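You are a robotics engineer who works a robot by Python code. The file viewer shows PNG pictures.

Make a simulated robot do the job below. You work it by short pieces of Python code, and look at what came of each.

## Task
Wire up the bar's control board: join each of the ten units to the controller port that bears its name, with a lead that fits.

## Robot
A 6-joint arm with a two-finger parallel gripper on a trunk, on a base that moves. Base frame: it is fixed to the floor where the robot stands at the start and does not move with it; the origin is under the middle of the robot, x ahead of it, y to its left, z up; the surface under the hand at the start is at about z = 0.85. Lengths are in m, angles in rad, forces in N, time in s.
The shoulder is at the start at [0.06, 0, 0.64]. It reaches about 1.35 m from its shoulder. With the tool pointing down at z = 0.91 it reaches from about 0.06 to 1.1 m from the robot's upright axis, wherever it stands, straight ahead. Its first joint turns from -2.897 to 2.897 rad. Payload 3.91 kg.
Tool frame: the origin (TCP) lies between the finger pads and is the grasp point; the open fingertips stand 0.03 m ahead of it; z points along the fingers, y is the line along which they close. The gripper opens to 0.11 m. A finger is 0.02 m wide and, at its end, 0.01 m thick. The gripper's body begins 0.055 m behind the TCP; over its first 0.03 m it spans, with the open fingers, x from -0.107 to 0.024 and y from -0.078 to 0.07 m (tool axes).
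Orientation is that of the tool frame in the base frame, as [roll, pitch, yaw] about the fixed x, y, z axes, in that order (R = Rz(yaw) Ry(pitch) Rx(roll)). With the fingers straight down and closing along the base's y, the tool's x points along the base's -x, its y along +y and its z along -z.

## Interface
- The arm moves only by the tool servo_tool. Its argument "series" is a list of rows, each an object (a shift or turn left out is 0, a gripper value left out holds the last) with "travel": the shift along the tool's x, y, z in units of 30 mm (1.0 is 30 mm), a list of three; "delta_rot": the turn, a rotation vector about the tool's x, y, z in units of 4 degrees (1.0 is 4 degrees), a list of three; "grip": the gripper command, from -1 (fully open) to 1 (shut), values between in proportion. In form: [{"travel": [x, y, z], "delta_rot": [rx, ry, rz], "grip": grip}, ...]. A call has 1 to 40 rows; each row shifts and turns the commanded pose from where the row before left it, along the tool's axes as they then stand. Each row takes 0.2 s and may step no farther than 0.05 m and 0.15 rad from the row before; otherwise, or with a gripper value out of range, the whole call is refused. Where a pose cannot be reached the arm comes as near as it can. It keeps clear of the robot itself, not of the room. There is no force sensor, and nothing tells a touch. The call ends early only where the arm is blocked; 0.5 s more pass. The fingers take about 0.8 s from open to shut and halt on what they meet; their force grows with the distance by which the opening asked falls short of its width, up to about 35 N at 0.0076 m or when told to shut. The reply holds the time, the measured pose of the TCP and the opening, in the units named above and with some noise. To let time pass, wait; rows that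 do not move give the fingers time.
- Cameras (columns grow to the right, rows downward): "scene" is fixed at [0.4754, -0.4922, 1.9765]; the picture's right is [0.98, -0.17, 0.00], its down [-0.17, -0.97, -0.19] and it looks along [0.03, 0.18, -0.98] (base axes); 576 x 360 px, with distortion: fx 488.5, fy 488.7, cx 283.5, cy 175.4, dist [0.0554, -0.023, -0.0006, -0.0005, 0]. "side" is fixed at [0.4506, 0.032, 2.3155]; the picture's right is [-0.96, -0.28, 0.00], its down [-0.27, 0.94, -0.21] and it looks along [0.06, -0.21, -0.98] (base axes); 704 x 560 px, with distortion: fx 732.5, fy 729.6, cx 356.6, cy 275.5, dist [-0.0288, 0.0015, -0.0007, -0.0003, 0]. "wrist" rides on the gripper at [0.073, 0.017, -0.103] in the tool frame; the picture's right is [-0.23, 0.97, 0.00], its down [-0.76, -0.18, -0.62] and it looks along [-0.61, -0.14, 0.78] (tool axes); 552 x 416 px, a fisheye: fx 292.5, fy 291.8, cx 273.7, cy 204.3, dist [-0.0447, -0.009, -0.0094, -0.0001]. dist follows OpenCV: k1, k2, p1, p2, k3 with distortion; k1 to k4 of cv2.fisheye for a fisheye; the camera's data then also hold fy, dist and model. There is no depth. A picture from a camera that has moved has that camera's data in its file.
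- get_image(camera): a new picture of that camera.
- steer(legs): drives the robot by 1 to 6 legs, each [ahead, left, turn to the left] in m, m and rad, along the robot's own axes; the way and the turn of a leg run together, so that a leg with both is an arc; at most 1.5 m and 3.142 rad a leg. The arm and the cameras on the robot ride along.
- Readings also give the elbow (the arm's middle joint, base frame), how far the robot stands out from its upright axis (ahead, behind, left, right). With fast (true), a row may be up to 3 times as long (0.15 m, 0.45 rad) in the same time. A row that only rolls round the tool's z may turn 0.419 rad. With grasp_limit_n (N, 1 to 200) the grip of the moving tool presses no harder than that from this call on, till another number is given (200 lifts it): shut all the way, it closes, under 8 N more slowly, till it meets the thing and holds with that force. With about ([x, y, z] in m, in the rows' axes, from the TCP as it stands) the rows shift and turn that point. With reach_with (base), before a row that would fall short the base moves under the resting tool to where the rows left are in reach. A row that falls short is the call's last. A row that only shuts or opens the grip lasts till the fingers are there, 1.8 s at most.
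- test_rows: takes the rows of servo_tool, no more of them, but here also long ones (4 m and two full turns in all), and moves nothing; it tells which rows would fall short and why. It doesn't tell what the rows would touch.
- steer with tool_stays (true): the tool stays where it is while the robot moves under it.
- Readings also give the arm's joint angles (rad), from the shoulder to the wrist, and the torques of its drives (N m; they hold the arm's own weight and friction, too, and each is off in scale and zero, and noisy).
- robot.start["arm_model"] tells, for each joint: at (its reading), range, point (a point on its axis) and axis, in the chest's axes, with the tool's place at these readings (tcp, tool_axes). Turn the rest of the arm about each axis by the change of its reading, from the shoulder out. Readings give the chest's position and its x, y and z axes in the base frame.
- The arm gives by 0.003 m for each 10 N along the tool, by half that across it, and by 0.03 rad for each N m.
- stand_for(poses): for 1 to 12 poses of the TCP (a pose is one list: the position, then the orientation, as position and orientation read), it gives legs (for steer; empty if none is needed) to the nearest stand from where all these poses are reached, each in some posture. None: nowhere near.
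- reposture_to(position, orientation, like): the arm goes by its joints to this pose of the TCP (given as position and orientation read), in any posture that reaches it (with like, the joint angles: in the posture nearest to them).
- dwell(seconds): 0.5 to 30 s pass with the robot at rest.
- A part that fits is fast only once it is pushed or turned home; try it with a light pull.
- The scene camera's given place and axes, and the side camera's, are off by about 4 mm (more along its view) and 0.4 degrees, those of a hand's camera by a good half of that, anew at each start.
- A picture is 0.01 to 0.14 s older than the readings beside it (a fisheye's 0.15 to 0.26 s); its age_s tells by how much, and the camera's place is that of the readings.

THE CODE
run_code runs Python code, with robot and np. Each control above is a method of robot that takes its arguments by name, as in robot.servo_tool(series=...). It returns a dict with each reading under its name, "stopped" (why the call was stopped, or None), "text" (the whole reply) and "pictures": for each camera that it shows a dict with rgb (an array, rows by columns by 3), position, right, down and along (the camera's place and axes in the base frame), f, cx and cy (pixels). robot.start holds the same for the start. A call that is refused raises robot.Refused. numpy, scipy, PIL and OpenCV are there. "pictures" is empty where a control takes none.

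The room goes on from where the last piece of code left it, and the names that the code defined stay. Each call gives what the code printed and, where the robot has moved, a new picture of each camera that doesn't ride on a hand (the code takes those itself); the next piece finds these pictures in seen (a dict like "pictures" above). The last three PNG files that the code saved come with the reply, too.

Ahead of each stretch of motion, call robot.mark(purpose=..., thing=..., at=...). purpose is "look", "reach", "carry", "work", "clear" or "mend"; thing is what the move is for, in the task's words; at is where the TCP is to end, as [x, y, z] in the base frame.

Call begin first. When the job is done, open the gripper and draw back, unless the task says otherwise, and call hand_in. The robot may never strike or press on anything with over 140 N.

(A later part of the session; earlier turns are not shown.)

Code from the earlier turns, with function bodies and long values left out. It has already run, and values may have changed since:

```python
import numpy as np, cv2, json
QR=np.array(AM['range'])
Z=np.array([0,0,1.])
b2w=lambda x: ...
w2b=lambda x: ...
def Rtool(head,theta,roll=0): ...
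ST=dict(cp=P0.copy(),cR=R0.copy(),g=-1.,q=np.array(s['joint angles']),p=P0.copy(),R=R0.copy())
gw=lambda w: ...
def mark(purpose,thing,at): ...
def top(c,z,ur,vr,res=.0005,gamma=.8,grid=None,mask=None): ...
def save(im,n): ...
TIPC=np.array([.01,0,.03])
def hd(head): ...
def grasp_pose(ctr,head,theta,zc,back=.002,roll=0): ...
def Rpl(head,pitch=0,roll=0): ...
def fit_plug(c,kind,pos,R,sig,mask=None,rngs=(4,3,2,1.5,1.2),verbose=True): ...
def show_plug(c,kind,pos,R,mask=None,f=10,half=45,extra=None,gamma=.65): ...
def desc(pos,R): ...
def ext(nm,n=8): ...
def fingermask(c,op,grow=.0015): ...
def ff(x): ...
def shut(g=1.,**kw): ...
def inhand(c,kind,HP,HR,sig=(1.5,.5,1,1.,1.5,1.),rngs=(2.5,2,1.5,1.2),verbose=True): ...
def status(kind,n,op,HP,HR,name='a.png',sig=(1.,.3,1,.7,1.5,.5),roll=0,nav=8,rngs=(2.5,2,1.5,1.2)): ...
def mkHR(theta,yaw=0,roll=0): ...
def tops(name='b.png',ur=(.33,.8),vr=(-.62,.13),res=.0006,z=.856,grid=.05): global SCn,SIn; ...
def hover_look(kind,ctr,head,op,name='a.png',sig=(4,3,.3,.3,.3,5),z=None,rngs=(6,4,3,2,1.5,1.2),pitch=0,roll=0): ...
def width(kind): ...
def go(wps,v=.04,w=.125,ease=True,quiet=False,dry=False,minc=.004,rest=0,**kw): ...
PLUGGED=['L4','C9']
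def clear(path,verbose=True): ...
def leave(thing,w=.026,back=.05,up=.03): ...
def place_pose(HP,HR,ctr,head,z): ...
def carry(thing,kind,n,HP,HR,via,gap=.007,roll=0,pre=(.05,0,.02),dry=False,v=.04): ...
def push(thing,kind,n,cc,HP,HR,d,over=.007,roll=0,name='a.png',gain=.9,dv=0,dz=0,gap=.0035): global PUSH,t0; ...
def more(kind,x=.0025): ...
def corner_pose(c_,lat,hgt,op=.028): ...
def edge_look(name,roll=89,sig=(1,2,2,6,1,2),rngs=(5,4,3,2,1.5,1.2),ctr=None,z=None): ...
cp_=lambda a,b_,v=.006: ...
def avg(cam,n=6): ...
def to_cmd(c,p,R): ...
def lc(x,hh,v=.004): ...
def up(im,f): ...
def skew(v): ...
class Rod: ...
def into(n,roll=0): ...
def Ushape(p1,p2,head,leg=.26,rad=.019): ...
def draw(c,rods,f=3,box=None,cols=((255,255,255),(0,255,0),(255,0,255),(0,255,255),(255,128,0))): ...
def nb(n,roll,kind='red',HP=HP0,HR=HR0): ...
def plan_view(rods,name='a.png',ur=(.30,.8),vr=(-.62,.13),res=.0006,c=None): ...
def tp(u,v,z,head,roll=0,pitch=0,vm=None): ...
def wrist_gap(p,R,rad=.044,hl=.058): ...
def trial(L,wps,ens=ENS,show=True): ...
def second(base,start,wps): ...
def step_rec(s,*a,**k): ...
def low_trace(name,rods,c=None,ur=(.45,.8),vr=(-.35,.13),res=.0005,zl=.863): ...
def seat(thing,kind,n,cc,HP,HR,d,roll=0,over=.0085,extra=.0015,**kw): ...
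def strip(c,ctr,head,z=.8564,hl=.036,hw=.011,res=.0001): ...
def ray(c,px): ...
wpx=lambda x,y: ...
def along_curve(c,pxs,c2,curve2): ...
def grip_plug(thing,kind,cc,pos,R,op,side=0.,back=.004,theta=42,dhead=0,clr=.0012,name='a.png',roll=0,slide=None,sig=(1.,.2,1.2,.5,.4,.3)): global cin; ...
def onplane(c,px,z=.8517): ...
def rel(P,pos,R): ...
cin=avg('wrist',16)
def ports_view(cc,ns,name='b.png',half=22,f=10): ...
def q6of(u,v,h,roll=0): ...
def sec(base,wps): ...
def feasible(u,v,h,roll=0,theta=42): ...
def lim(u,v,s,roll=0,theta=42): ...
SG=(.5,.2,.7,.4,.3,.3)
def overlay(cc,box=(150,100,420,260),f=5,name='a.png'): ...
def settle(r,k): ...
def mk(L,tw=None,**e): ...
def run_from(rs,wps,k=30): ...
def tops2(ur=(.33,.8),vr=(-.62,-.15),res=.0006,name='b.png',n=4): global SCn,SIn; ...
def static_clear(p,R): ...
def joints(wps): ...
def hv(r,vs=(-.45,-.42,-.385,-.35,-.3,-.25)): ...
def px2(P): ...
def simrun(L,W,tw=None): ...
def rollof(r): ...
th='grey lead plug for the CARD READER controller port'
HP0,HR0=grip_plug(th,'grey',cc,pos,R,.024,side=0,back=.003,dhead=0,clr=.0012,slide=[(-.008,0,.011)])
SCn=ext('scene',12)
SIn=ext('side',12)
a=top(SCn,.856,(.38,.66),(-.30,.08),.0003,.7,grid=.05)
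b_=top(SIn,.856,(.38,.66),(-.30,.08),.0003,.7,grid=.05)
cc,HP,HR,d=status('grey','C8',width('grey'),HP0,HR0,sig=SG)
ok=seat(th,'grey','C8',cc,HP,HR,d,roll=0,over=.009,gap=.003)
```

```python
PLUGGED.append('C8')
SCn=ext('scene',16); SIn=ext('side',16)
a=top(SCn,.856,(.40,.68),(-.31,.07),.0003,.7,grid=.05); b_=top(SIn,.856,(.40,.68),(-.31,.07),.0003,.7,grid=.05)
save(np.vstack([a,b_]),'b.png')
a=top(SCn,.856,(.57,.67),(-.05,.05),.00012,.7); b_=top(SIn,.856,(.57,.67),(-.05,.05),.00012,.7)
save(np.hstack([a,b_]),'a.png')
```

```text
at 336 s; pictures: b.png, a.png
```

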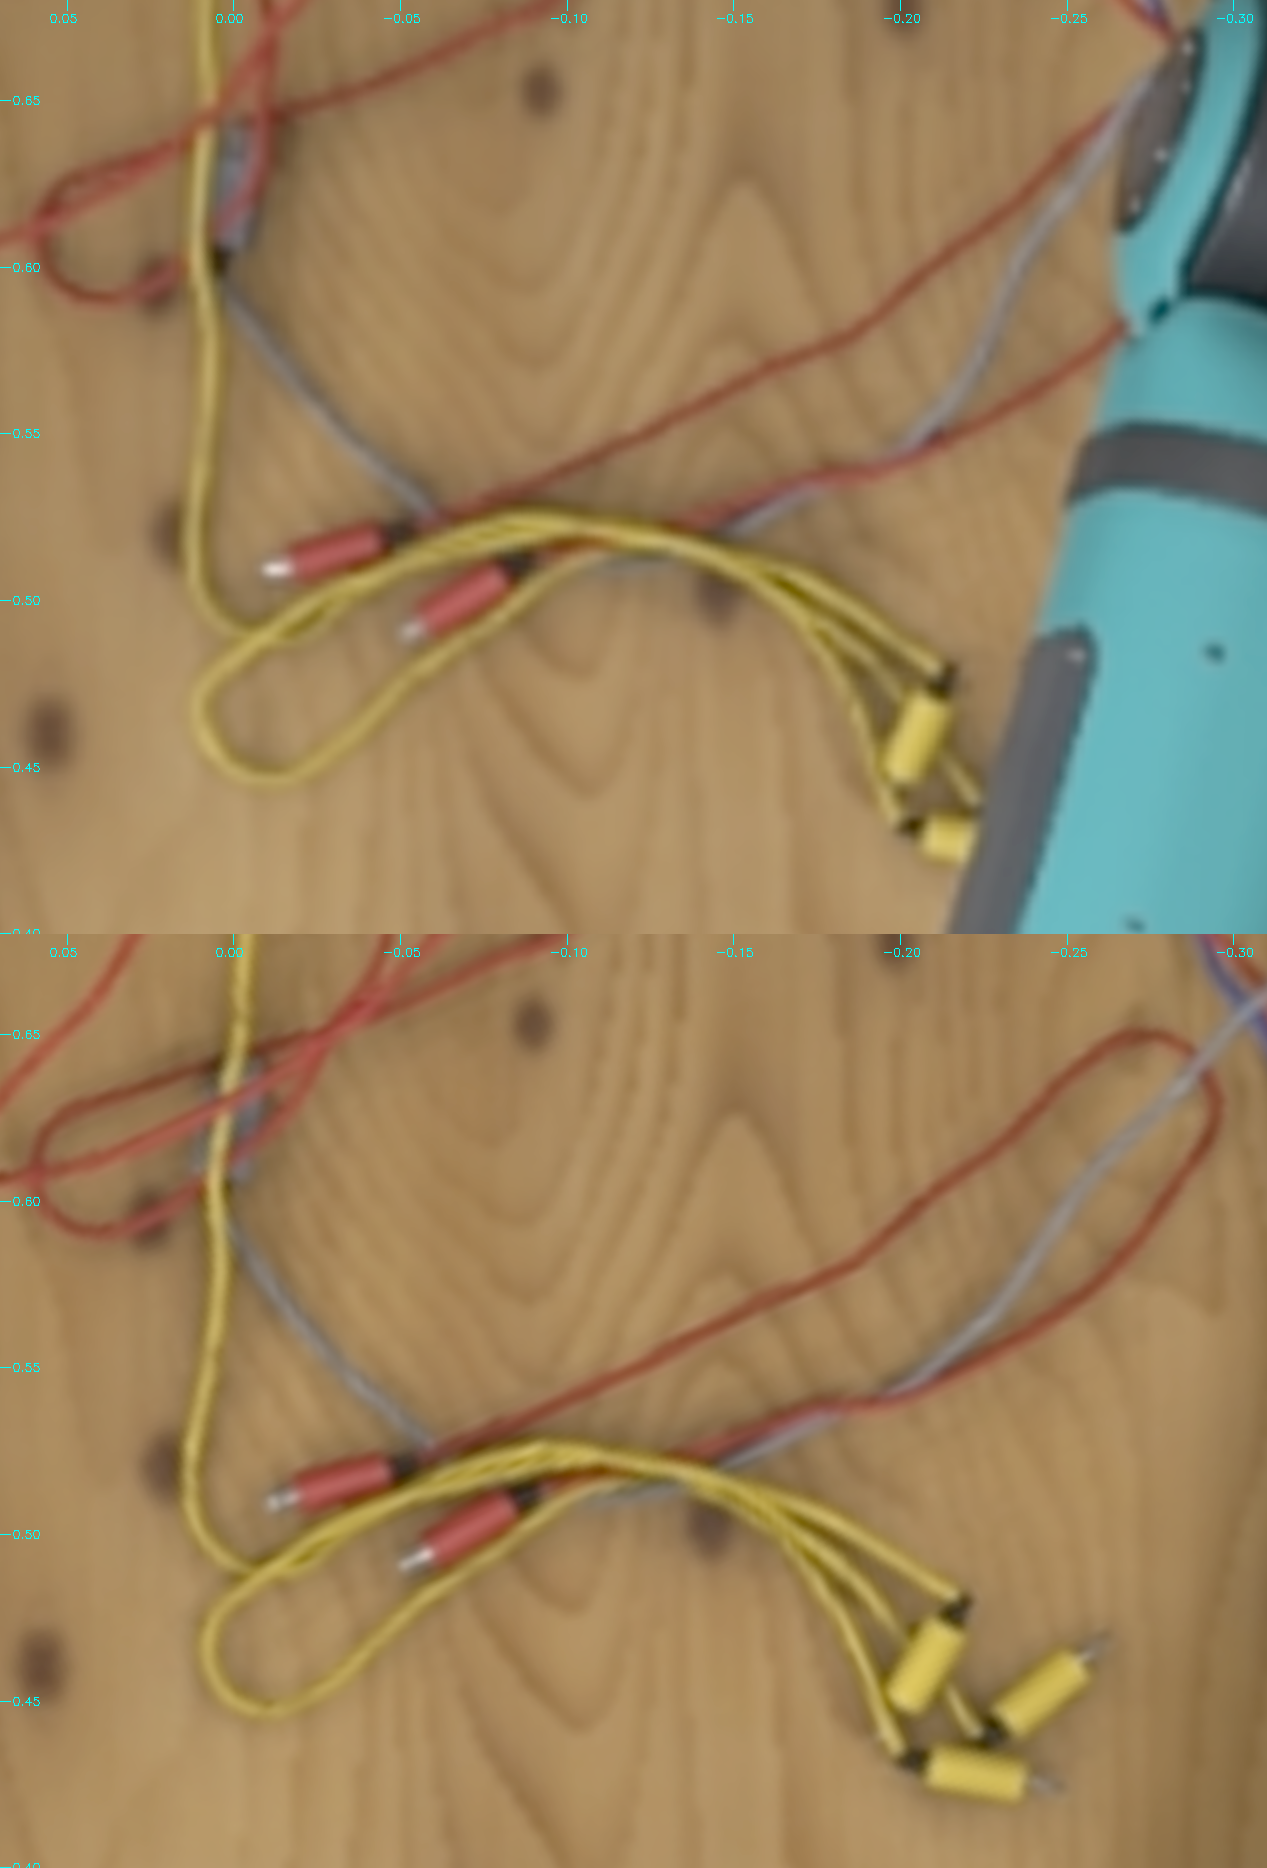

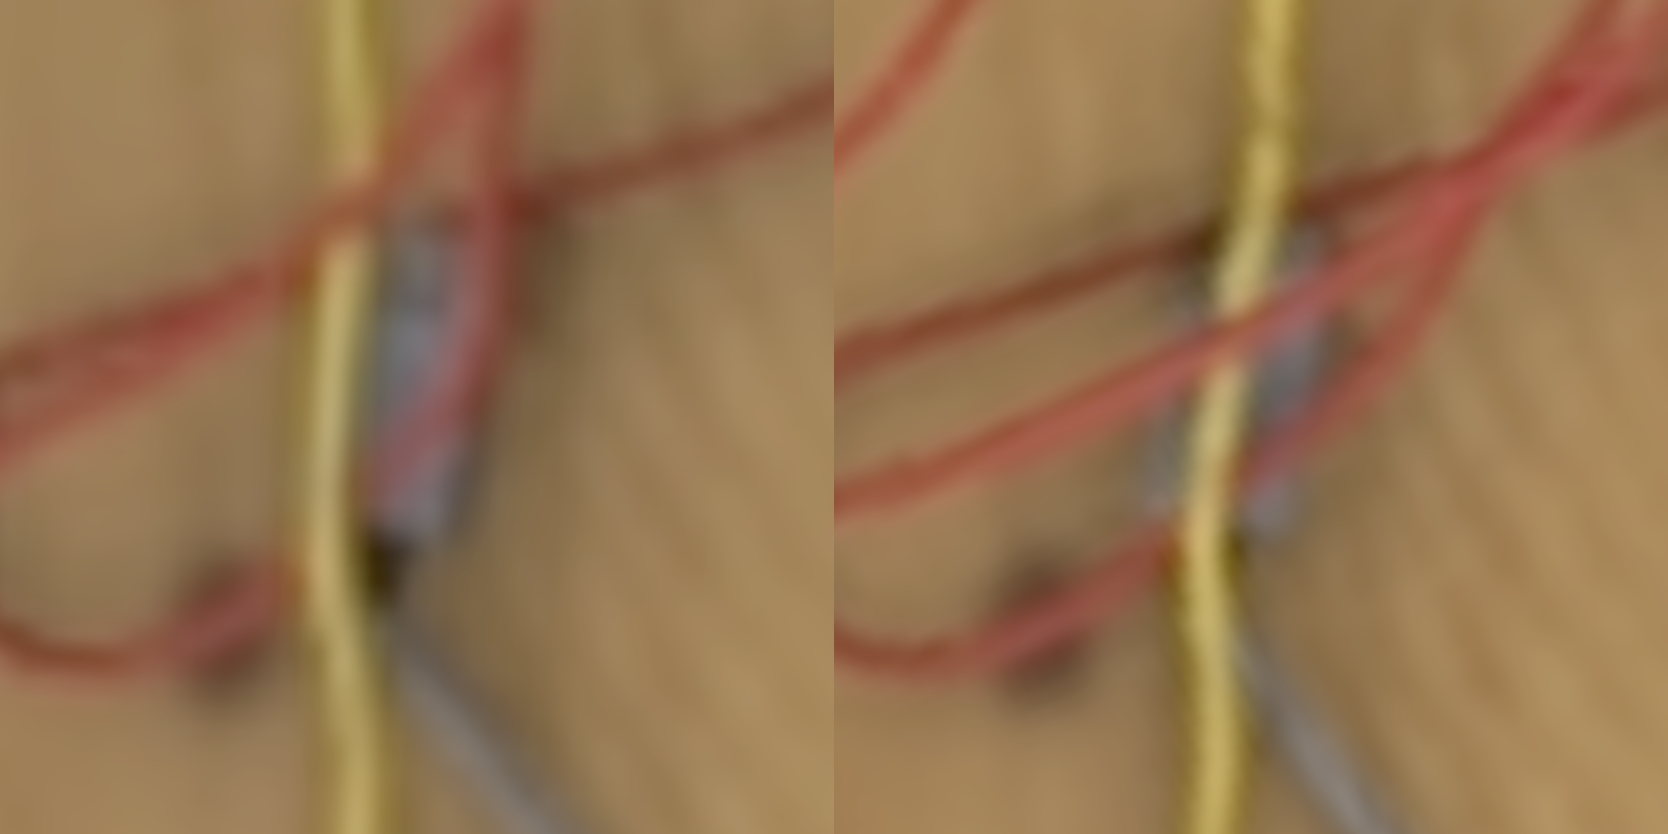

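```python
for th_,ro in ((42,0),(50,0),(55,0),(50,12),(50,-12),(55,12),(55,-12)):
    print(th_,ro,lim(.46,-.207,1,ro,th_),lim(.46,-.207,-1,ro,th_))
p,R=grasp_pose((.46,-.207),150,50,.856,back=.004)
print(QR)
```

```text
42 0 136 -136
50 0 147 -147
55 0 155 -155
50 12 150 -144
50 -12 144 -150
55 12 158 -153
55 -12 153 -158
[[-2.8623  2.8623]
 [-1.4661  2.0595]
 [ 0.      0.    ]
 [ 0.0349  2.5656]
 [-2.8623  2.8623]
 [-2.0071  2.0071]
 [-3.002   3.002 ]]
at 336 s; pictures: scene, side
```

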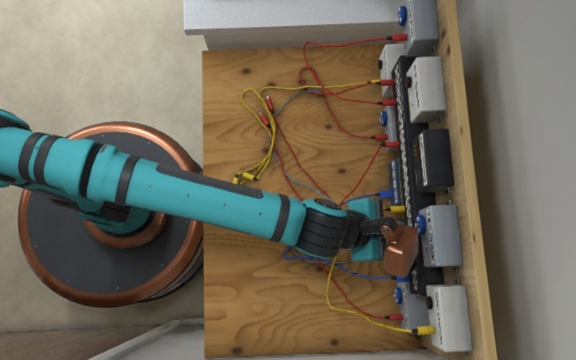

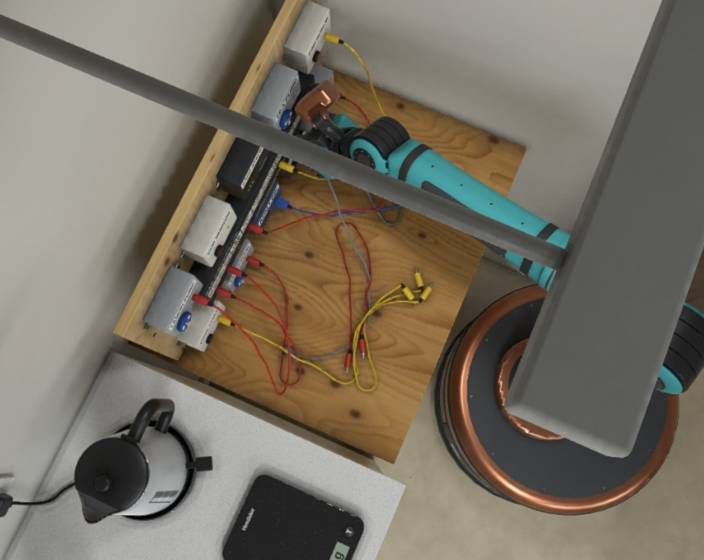

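```python
leave(th,.024)
th='yellow lead plug for the CUP SENSOR controller port'
p,R=grasp_pose((.459,-.207),149,53,.855+.034,back=.004)
mark('reach',th,p-Z*.034)
wv=[(b2w([.56,-.28,1.13]),Rtool(45,46),None),(b2w([.475,-.225,1.05]),Rtool(115,53),None),(p+Z*.04,R,None),(p,R,None,.025)]
go(wv,rest=2)
cc,pos,R=hover_look('yellow',(.459,-.207),150,.024,sig=(4,4,3,.3,8,6),z=.860,pitch=-8)
```

```text
opening 0.0238 t 336.5 None
rows 27 max dq 0.15 min|q6| 0.66 bad 0 q end [ 0.27 -0.07  0.    2.01  0.25  1.8  -2.75]
clear wall 0.150 table 0.094 face 0.072 counter 0.264 plugs/knobs 0.078
Traceback (most recent call last):
  File "code173", line 6, in <module>
    go(wv,rest=2)
    ~~^^^^^^^^^^^
  File "code32", line 6, in go
    assert 'every row is in reach' in t,t
           ^^^^^^^^^^^^^^^^^^^^^^^^^^^^
AssertionError: would fall short: row 22 (row 22: the arm would meet the robot's body; short by 0.005 m and 0.035 rad; another posture of the arm reaches the last pose; with reach_with the robot looks for a place from which the rows are in reach)
at 338 s; pictures: scene, side
```

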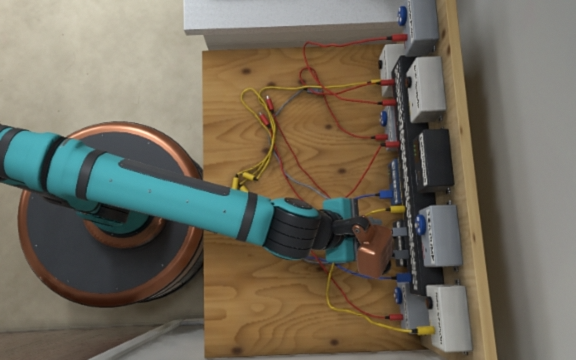

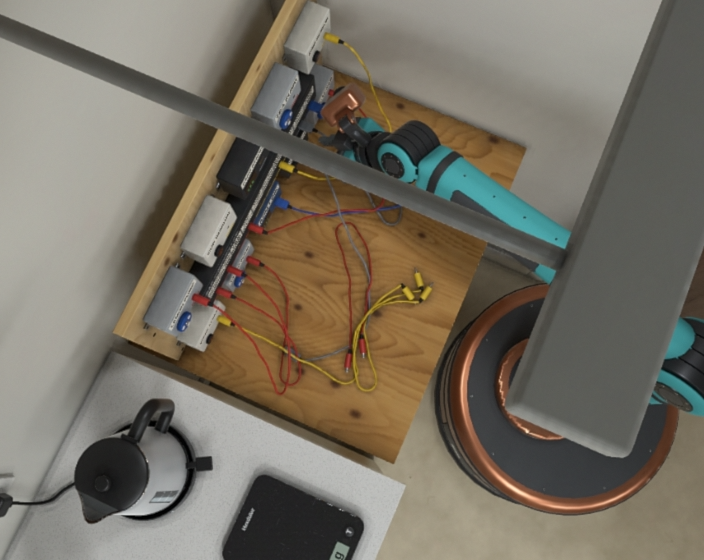

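```python
for hh,tt in ((149,53),(147,53),(145,53),(147,55)):
    p,R=grasp_pose((.459,-.207),hh,tt,.855+.034,back=.004)
    wv=[(b2w([.56,-.28,1.12]),Rtool(45,46),None),(b2w([.478,-.225,1.03]),Rtool(110,54),None),(p+Z*.035,Rtool(138,56),None),(p,R,None,.025)]
    print(hh,tt); go(wv,rest=2,dry=True)
```

```text
149 53
rows 25 max dq 0.15 min|q6| 0.66 bad 0 q end [ 0.27 -0.07  0.    2.01  0.25  1.8  -2.75]
clear wall 0.152 table 0.094 face 0.072 counter 0.264 plugs/knobs 0.078
every row is in reach
147 53
rows 25 max dq 0.15 min|q6| 0.66 bad 0 q end [ 0.28 -0.07  0.    2.01  0.26  1.8  -2.72]
clear wall 0.152 table 0.094 face 0.072 counter 0.265 plugs/knobs 0.078
every row is in reach
145 53
rows 25 max dq 0.15 min|q6| 0.66 bad 0 q end [ 0.28 -0.08  0.    2.01  0.28  1.79 -2.7 ]
clear wall 0.152 table 0.094 face 0.072 counter 0.267 plugs/knobs 0.078
every row is in reach
147 55
rows 25 max dq 0.15 min|q6| 0.66 bad 0 q end [ 0.27 -0.09  0.    2.01  0.25  1.77 -2.72]
clear wall 0.152 table 0.098 face 0.072 counter 0.263 plugs/knobs 0.078
every row is in reach
at 338 s; pictures: scene, side
```

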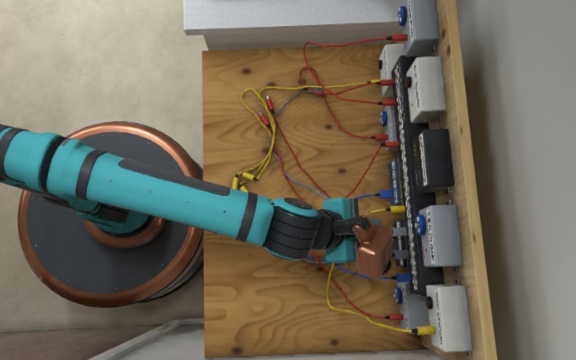

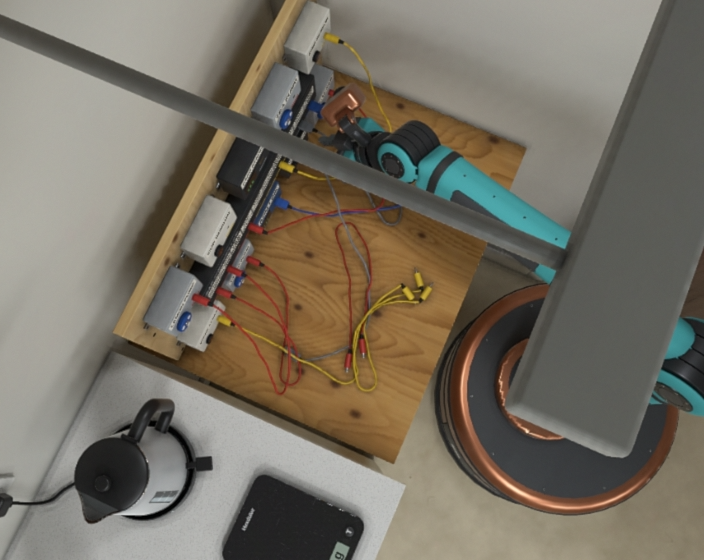

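```python
p,R=grasp_pose((.459,-.207),147,54,.855+.034,back=.004)
wv=[(b2w([.56,-.28,1.12]),Rtool(45,46),None),(b2w([.478,-.225,1.03]),Rtool(110,54),None),(p+Z*.035,Rtool(138,56),None),(p,R,None,.025)]
go(wv,rest=2)
cc,pos,R=hover_look('yellow',(.459,-.207),150,.024,sig=(4,4,3,.3,8,6),z=.860,pitch=-8)
```

```text
rows 25 max dq 0.15 min|q6| 0.66 bad 0 q end [ 0.27 -0.08  0.    2.01  0.26  1.79 -2.72]
clear wall 0.152 table 0.096 face 0.072 counter 0.264 plugs/knobs 0.078
t 342.9 tcp(b) [ 0.4706 -0.2141  0.9156] err mm [ 0.2  0.3 -3.5] rot mrad [-5.5 -7.6  3.2] open 0.0238
reg wood 11098 ncc 0.40  dp [-0.34 -1.36 -0.01] dr [ 2.1 -0.4 -4.9] sd [0.25 0.18 0.12 0.51 0.91 0.74]
cam-implied - cmd [ 0.28 -0.26 -2.6 ] [-4.  -4.9 -0.9] cam in measured tool [ 0.0729  0.0178 -0.1037]
plug fit n 42 med px 0.22 d [-0.71 -2.4  -0.31  0.    9.18  6.54] sd [1.48 0.24 0.74 0.3  0.34 0.37]
uvz [ 0.4608 -0.2053  0.8598] head 156.8 pitch -17.1 roll 1.5
at 343 s; pictures: scene, side, a.png
```

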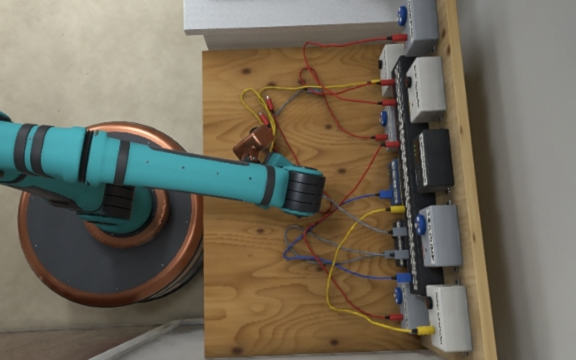

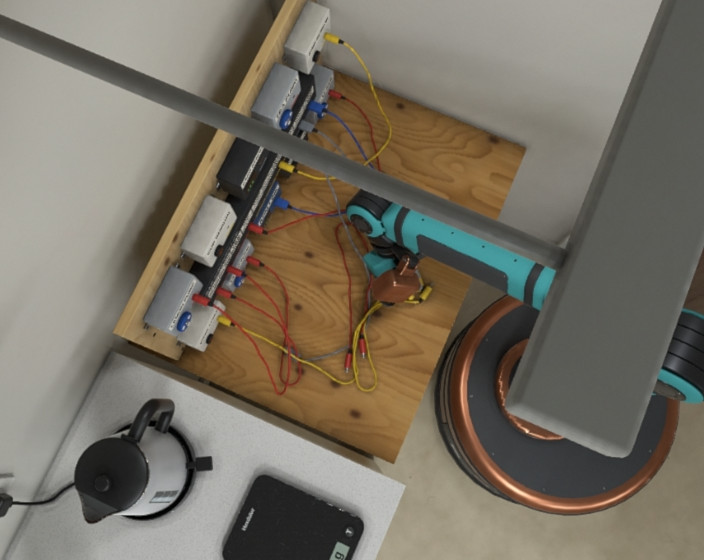

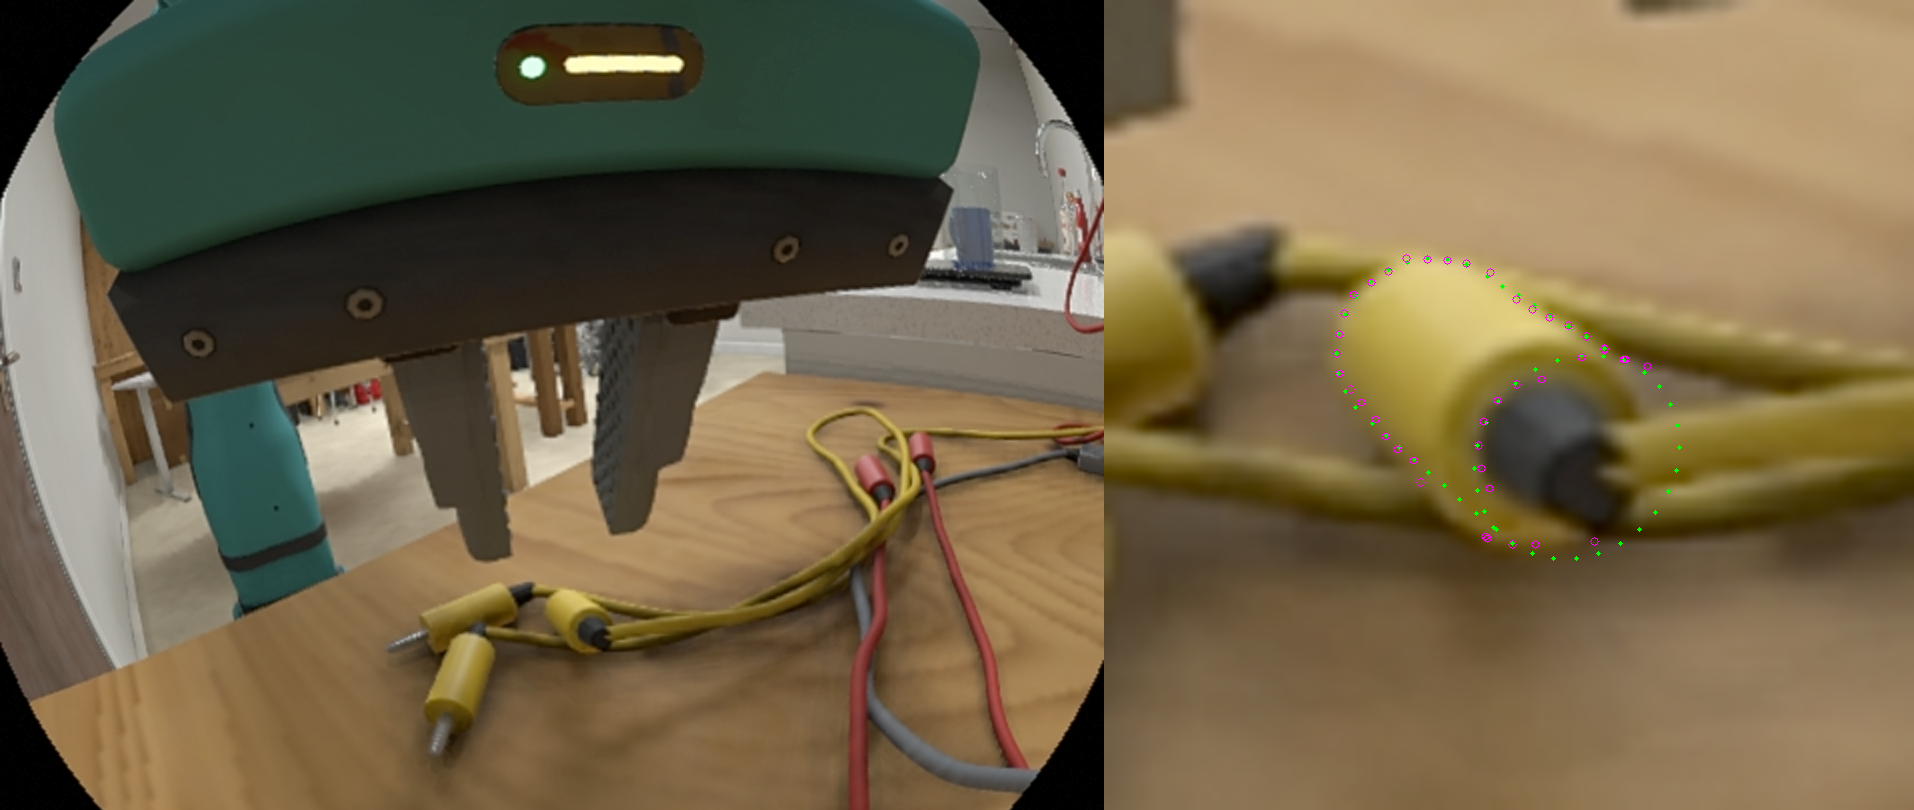

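```python
mk_=fingermask(cc,.024,.0005)==0
best=[]
for h0,p0 in ((151,-15),(150,-20),(152,-12)):
    pos,R=fit_plug(cc,'yellow',b2w([.4595,-.2055,.860]),Rpl(h0,p0,0),(2,2,2,.3,4,2.5),mk_,(2.5,2,1.5,1.2)); print(desc(pos,R)); best.append((pos,R))
pos,R=best[0]
full=(255*(cc['rgb']/255.)**.8).astype(np.uint8)[::-1,::-1]
save(up(np.ascontiguousarray(full[190:400,180:552]),5),'b.png')
save(show_plug(cc,'yellow',pos,R,mk_,f=9,half=45),'a.png')
```

```text
plug fit n 51 med px 0.22 d [ 0.32 -0.1  -0.2   0.    4.76  0.58] sd [0.92 0.16 0.34 0.3  0.3  0.29]
uvz [ 0.4593 -0.2053  0.8597] head 151.6 pitch -19.8 roll 0.2
plug fit n 51 med px 0.22 d [ 0.53 -0.13 -0.23 -0.   -0.22  1.53] sd [0.95 0.14 0.26 0.3  0.3  0.29]
uvz [ 0.4592 -0.2052  0.8596] head 151.6 pitch -19.8 roll 0.6
plug fit n 43 med px 0.26 d [-0.55 -0.46 -0.92  0.    3.22  1.85] sd [1.22 0.23 0.51 0.3  0.36 0.33]
uvz [ 0.4604 -0.2054  0.8592] head 153.9 pitch -15.2 roll 0.5
at 343 s; pictures: b.png, a.png
```

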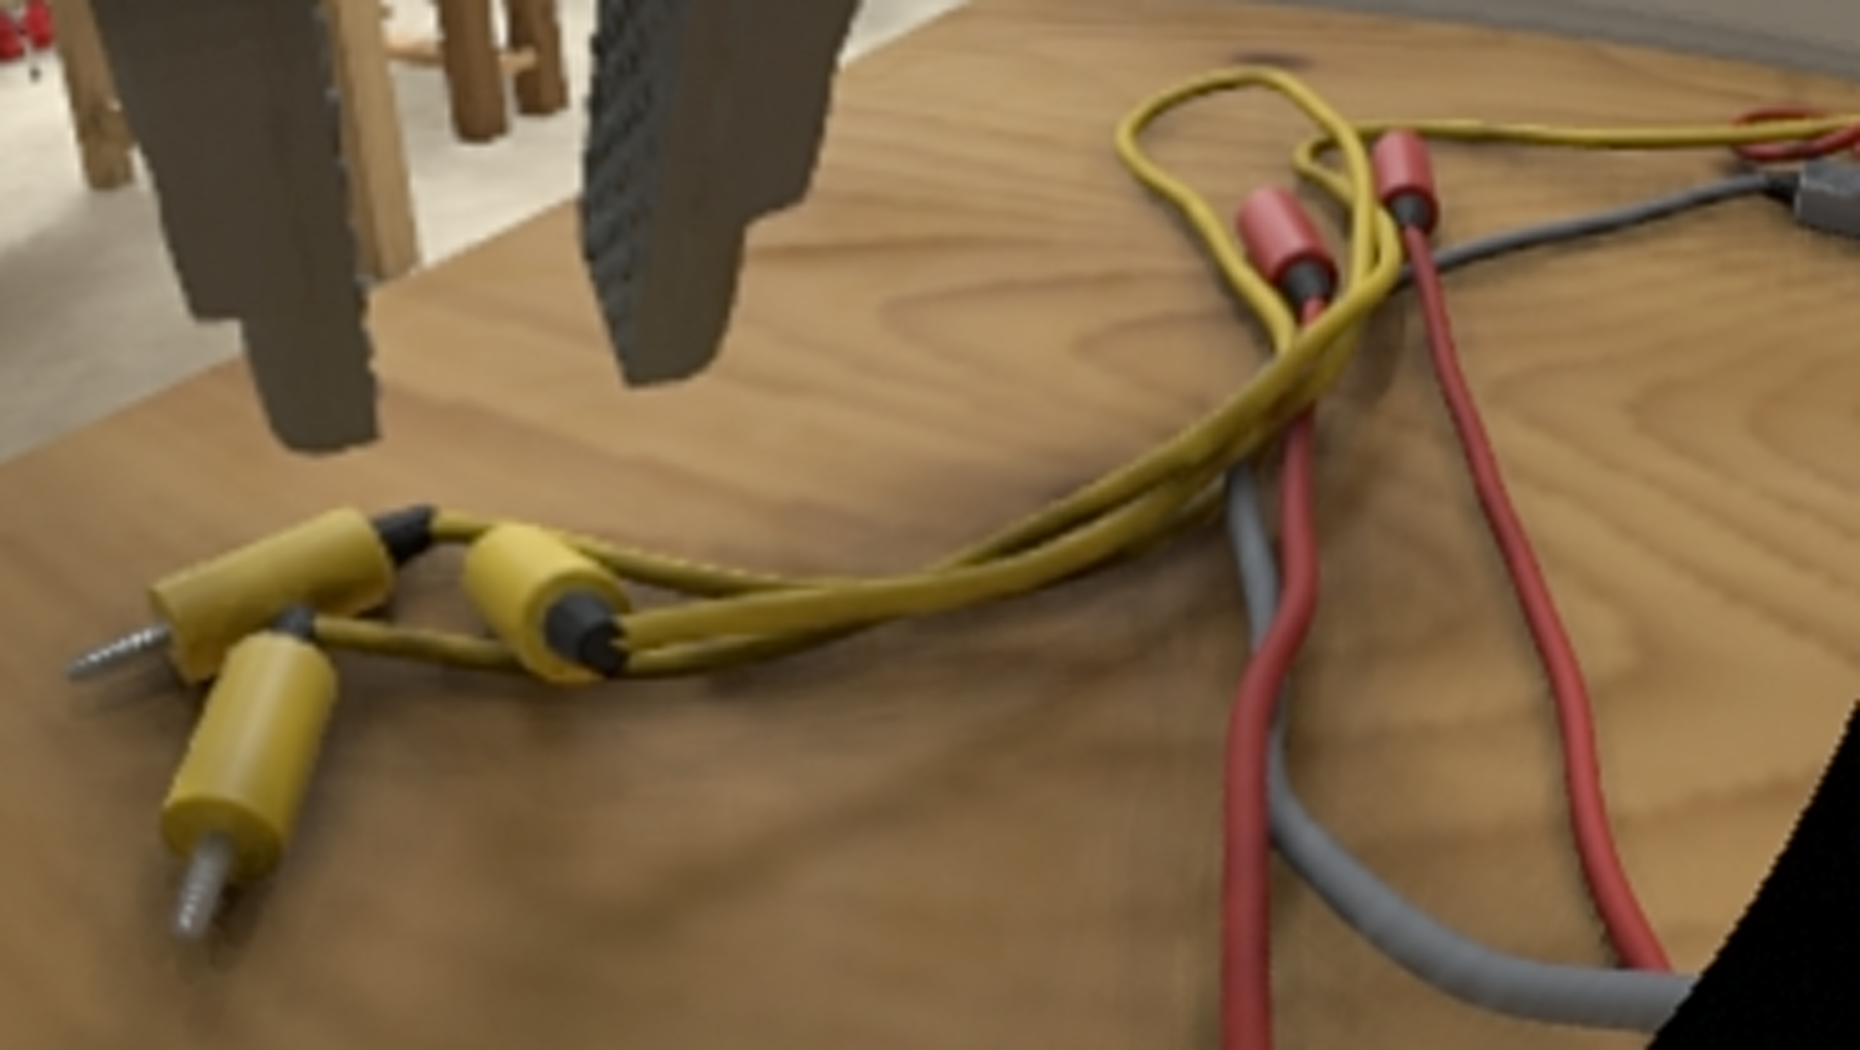

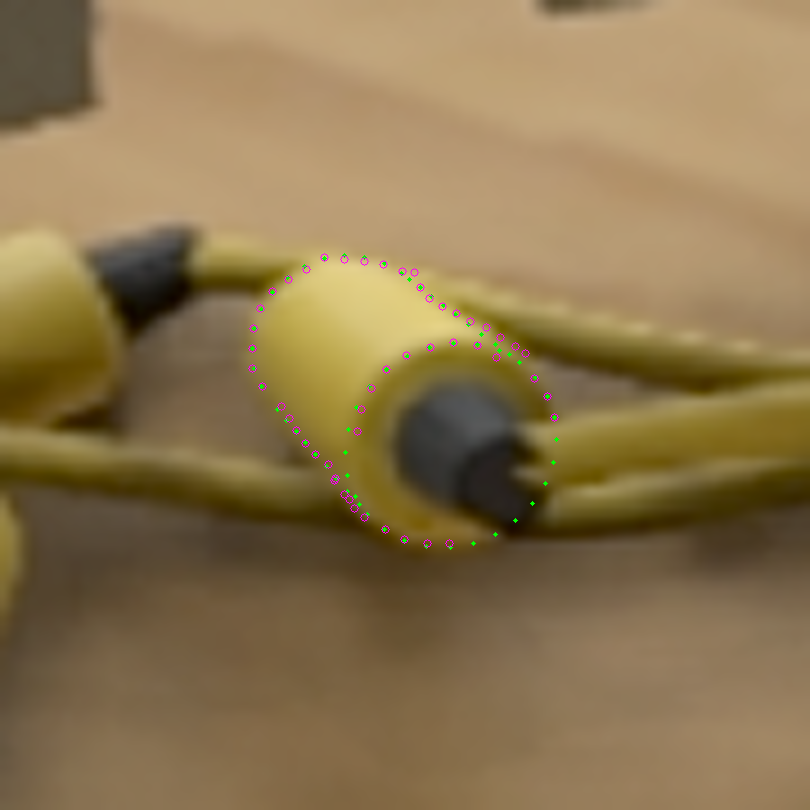

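```python
def grip3(thing,kind,cc,pos,h,pitch,op,inh=42,HPt=(.0046,0,.0305),slide=None,dry=False,roll=0,sig=(1.2,.2,1.2,.5,2.,.5)):
    Rp=Rpl(h,pitch,roll); HR=mkHR(inh); Rg=Rp@HR.T; HP=np.array(HPt); pg=pos-Rg@HP; pc,Rc=to_cmd(cc,pg,Rg)
    g_=gw(op) if abs(op-ST['open'])>.003 else None
    w=[(pc+hd(h)*a+hd(h+90)*l+Z*u_,Rc,g_,.015) for a,l,u_ in (slide or [(0,0,.016)])]+[(pc,Rc,None,.011)]
    print('corner z %.4f'%(pg+Rg@TIPC)[2],'tool down %.1f'%np.degrees(np.arcsin(-Rg[2,2])))
    if dry: return go(w,dry=True)
    mark('reach',thing,pc); go(w,quiet=True); shut()
    global cin
    cin=avg('wrist',8); HP1,HR1,im=inhand(cin,kind,HP,HR,sig,rngs=(4,3,2,1.5,1.2))
    full=(255*(up(cin['rgb'],2)/255.)**.8).astype(np.uint8)[::-1,::-1]; save(np.hstack([full[:810],im[:810]]),'a.png')
    return HP1,HR1
pos1=cc['position']+(pos-cc['position'])*(1-.012); print(w2b(pos1),TIPC)
grip3(th,'yellow',cc,pos1,151.5,-19.5,.0205,dry=True)
```

```text
[ 0.4606 -0.2063  0.8609] [0.01 0.   0.03]
corner z 0.8588 tool down 61.5
rows 5 max dq 0.05 min|q6| 1.65 bad 0 q end [ 0.24 -0.1   0.    2.06  0.19  1.65 -2.77]
clear wall 0.259 table 0.080 face 0.144 counter 0.251 plugs/knobs 0.128
every row is in reach
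at 343 s; pictures: scene, side
```

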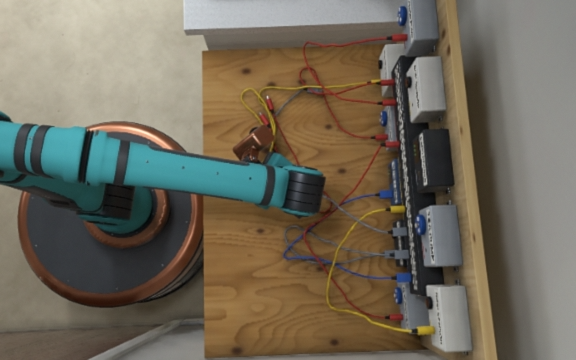

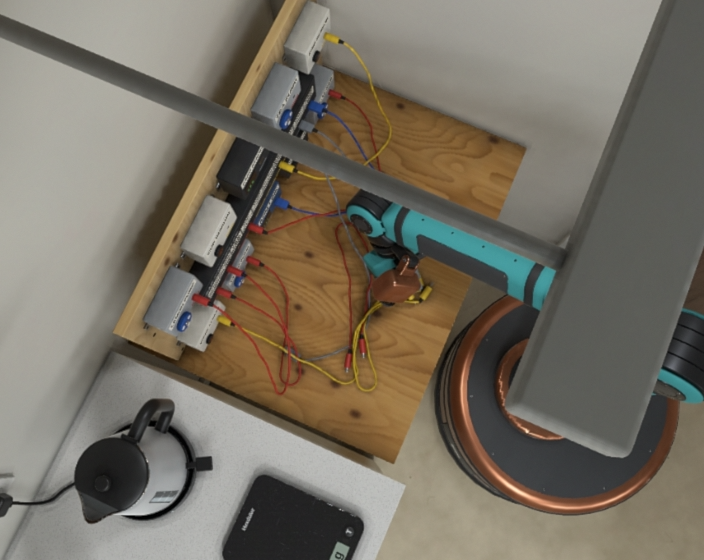

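```python
HP0,HR0=grip3(th,'yellow',cc,pos1,151.5,-19.5,.0205,HPt=(.0042,0,.0298))
```

```text
corner z 0.8580 tool down 61.5
opening 0.0112 t 344.7 None
plug fit n 26 med px 0.14 d [ 0.43  0.27 -0.43 -0.01  1.28 -0.61] sd [0.84 0.1  0.2  0.5  0.3  0.32]
in hand: ctr [ 4.23  0.27 30.41]  theta 40.72 yaw -0.61
at 345 s; pictures: scene, side, a.png
```

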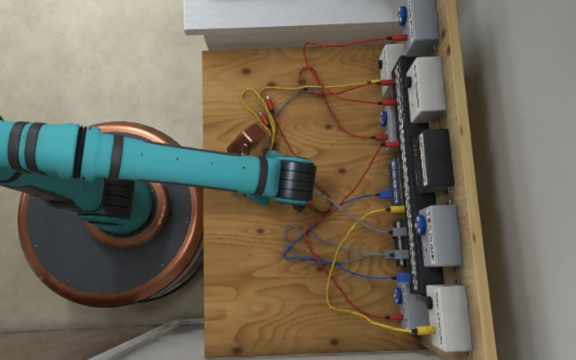

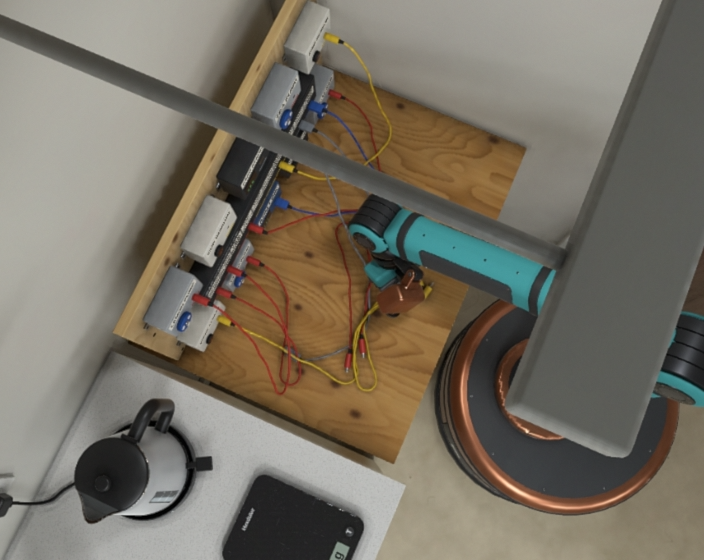

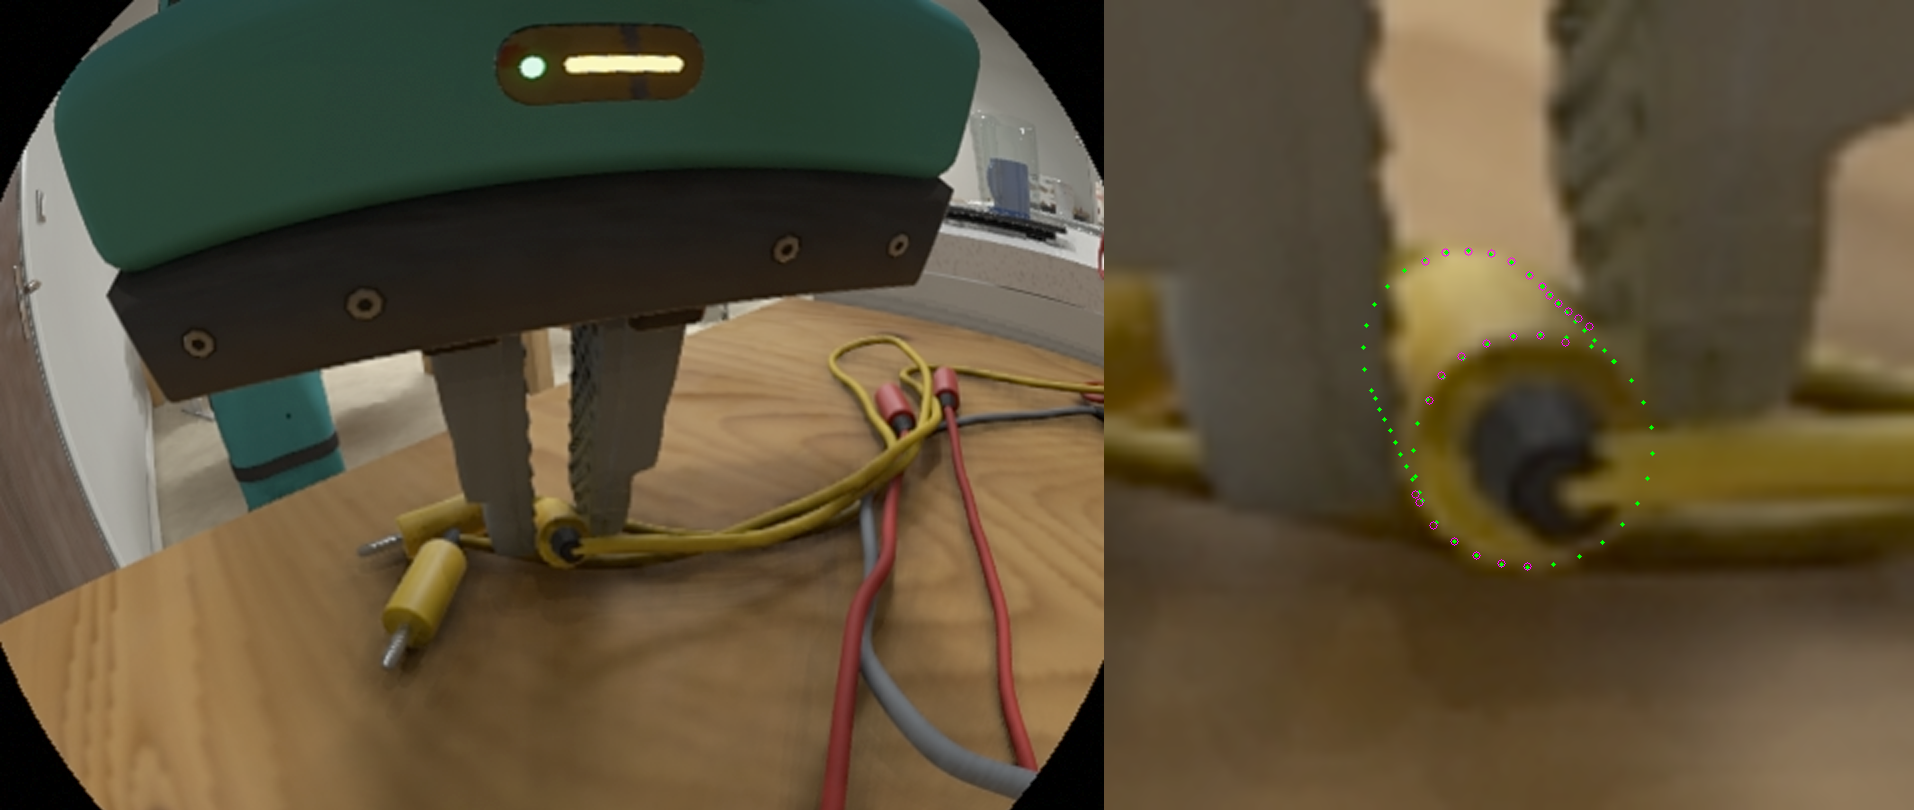

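```python
via=[tp(.476,-.214,.875,151,0,-19,vm=.015),tp(.49,-.20,.94,120,0,-13),tp(.53,-.18,1.01,60,0,-5),tp(.61,-.205,1.05,12,0,0)]
carry(th,'yellow','C5',HP0,HR0,via,gap=.006,roll=0,dry=True,pre=(.05,0,.025))
carry(th,'yellow','C5',HP0,HR0,via,gap=.006,roll=0,v=.035,pre=(.05,0,.025))
cc,HP,HR,d=status('yellow','C5',width('yellow'),HP0,HR0,sig=SG)
tops('b.png',(.33,.83),(-.45,.12),.0006)
```

```text
rows 31 max dq 0.19 min|q6| 0.48 bad 0 q end [ 0.17 -0.11  0.    1.92  0.07  0.48 -0.08]
clear wall 0.201 table 0.080 face 0.045 counter 0.252 plugs/knobs 0.057
every row is in reach
rows 31 max dq 0.20 min|q6| 0.48 bad 0 q end [ 0.17 -0.11  0.    1.92  0.07  0.48 -0.08]
clear wall 0.201 table 0.080 face 0.045 counter 0.252 plugs/knobs 0.057
t 351.1 tcp(b) [ 0.7274 -0.2212  1.0171] err mm [-0.3  0.5 -0.9] rot mrad [-6.1 -6.1  0.3] open 0.0112
reg edges 551 med 0.064  dp [ 0.61  0.39 -0.14] dr [ 0.5 -1.5 -0.4] sd [0.05 0.08 0.11 0.13 0.59 0.31]
plug fit n 23 med px 0.20 d [-0.09 -0.01 -0.12  0.   -0.06  0.04] sd [0.46 0.1  0.12 0.4  0.22 0.25]
in hand: ctr [ 4.38  0.27 30.42]  theta 40.79 yaw -0.58
tip - port mm [-5.74  0.2  -1.37] | uvz [ 0.7483 -0.2199  0.9934] head 0.2 pitch 0.5 roll -0.3
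cam-implied - cmd [ 0.17  1.36 -1.67] [-4.9 -7.9  2.8] cam in measured tool [ 0.0733  0.0174 -0.1021]
at 351 s; pictures: scene, side, a.png, b.png
```

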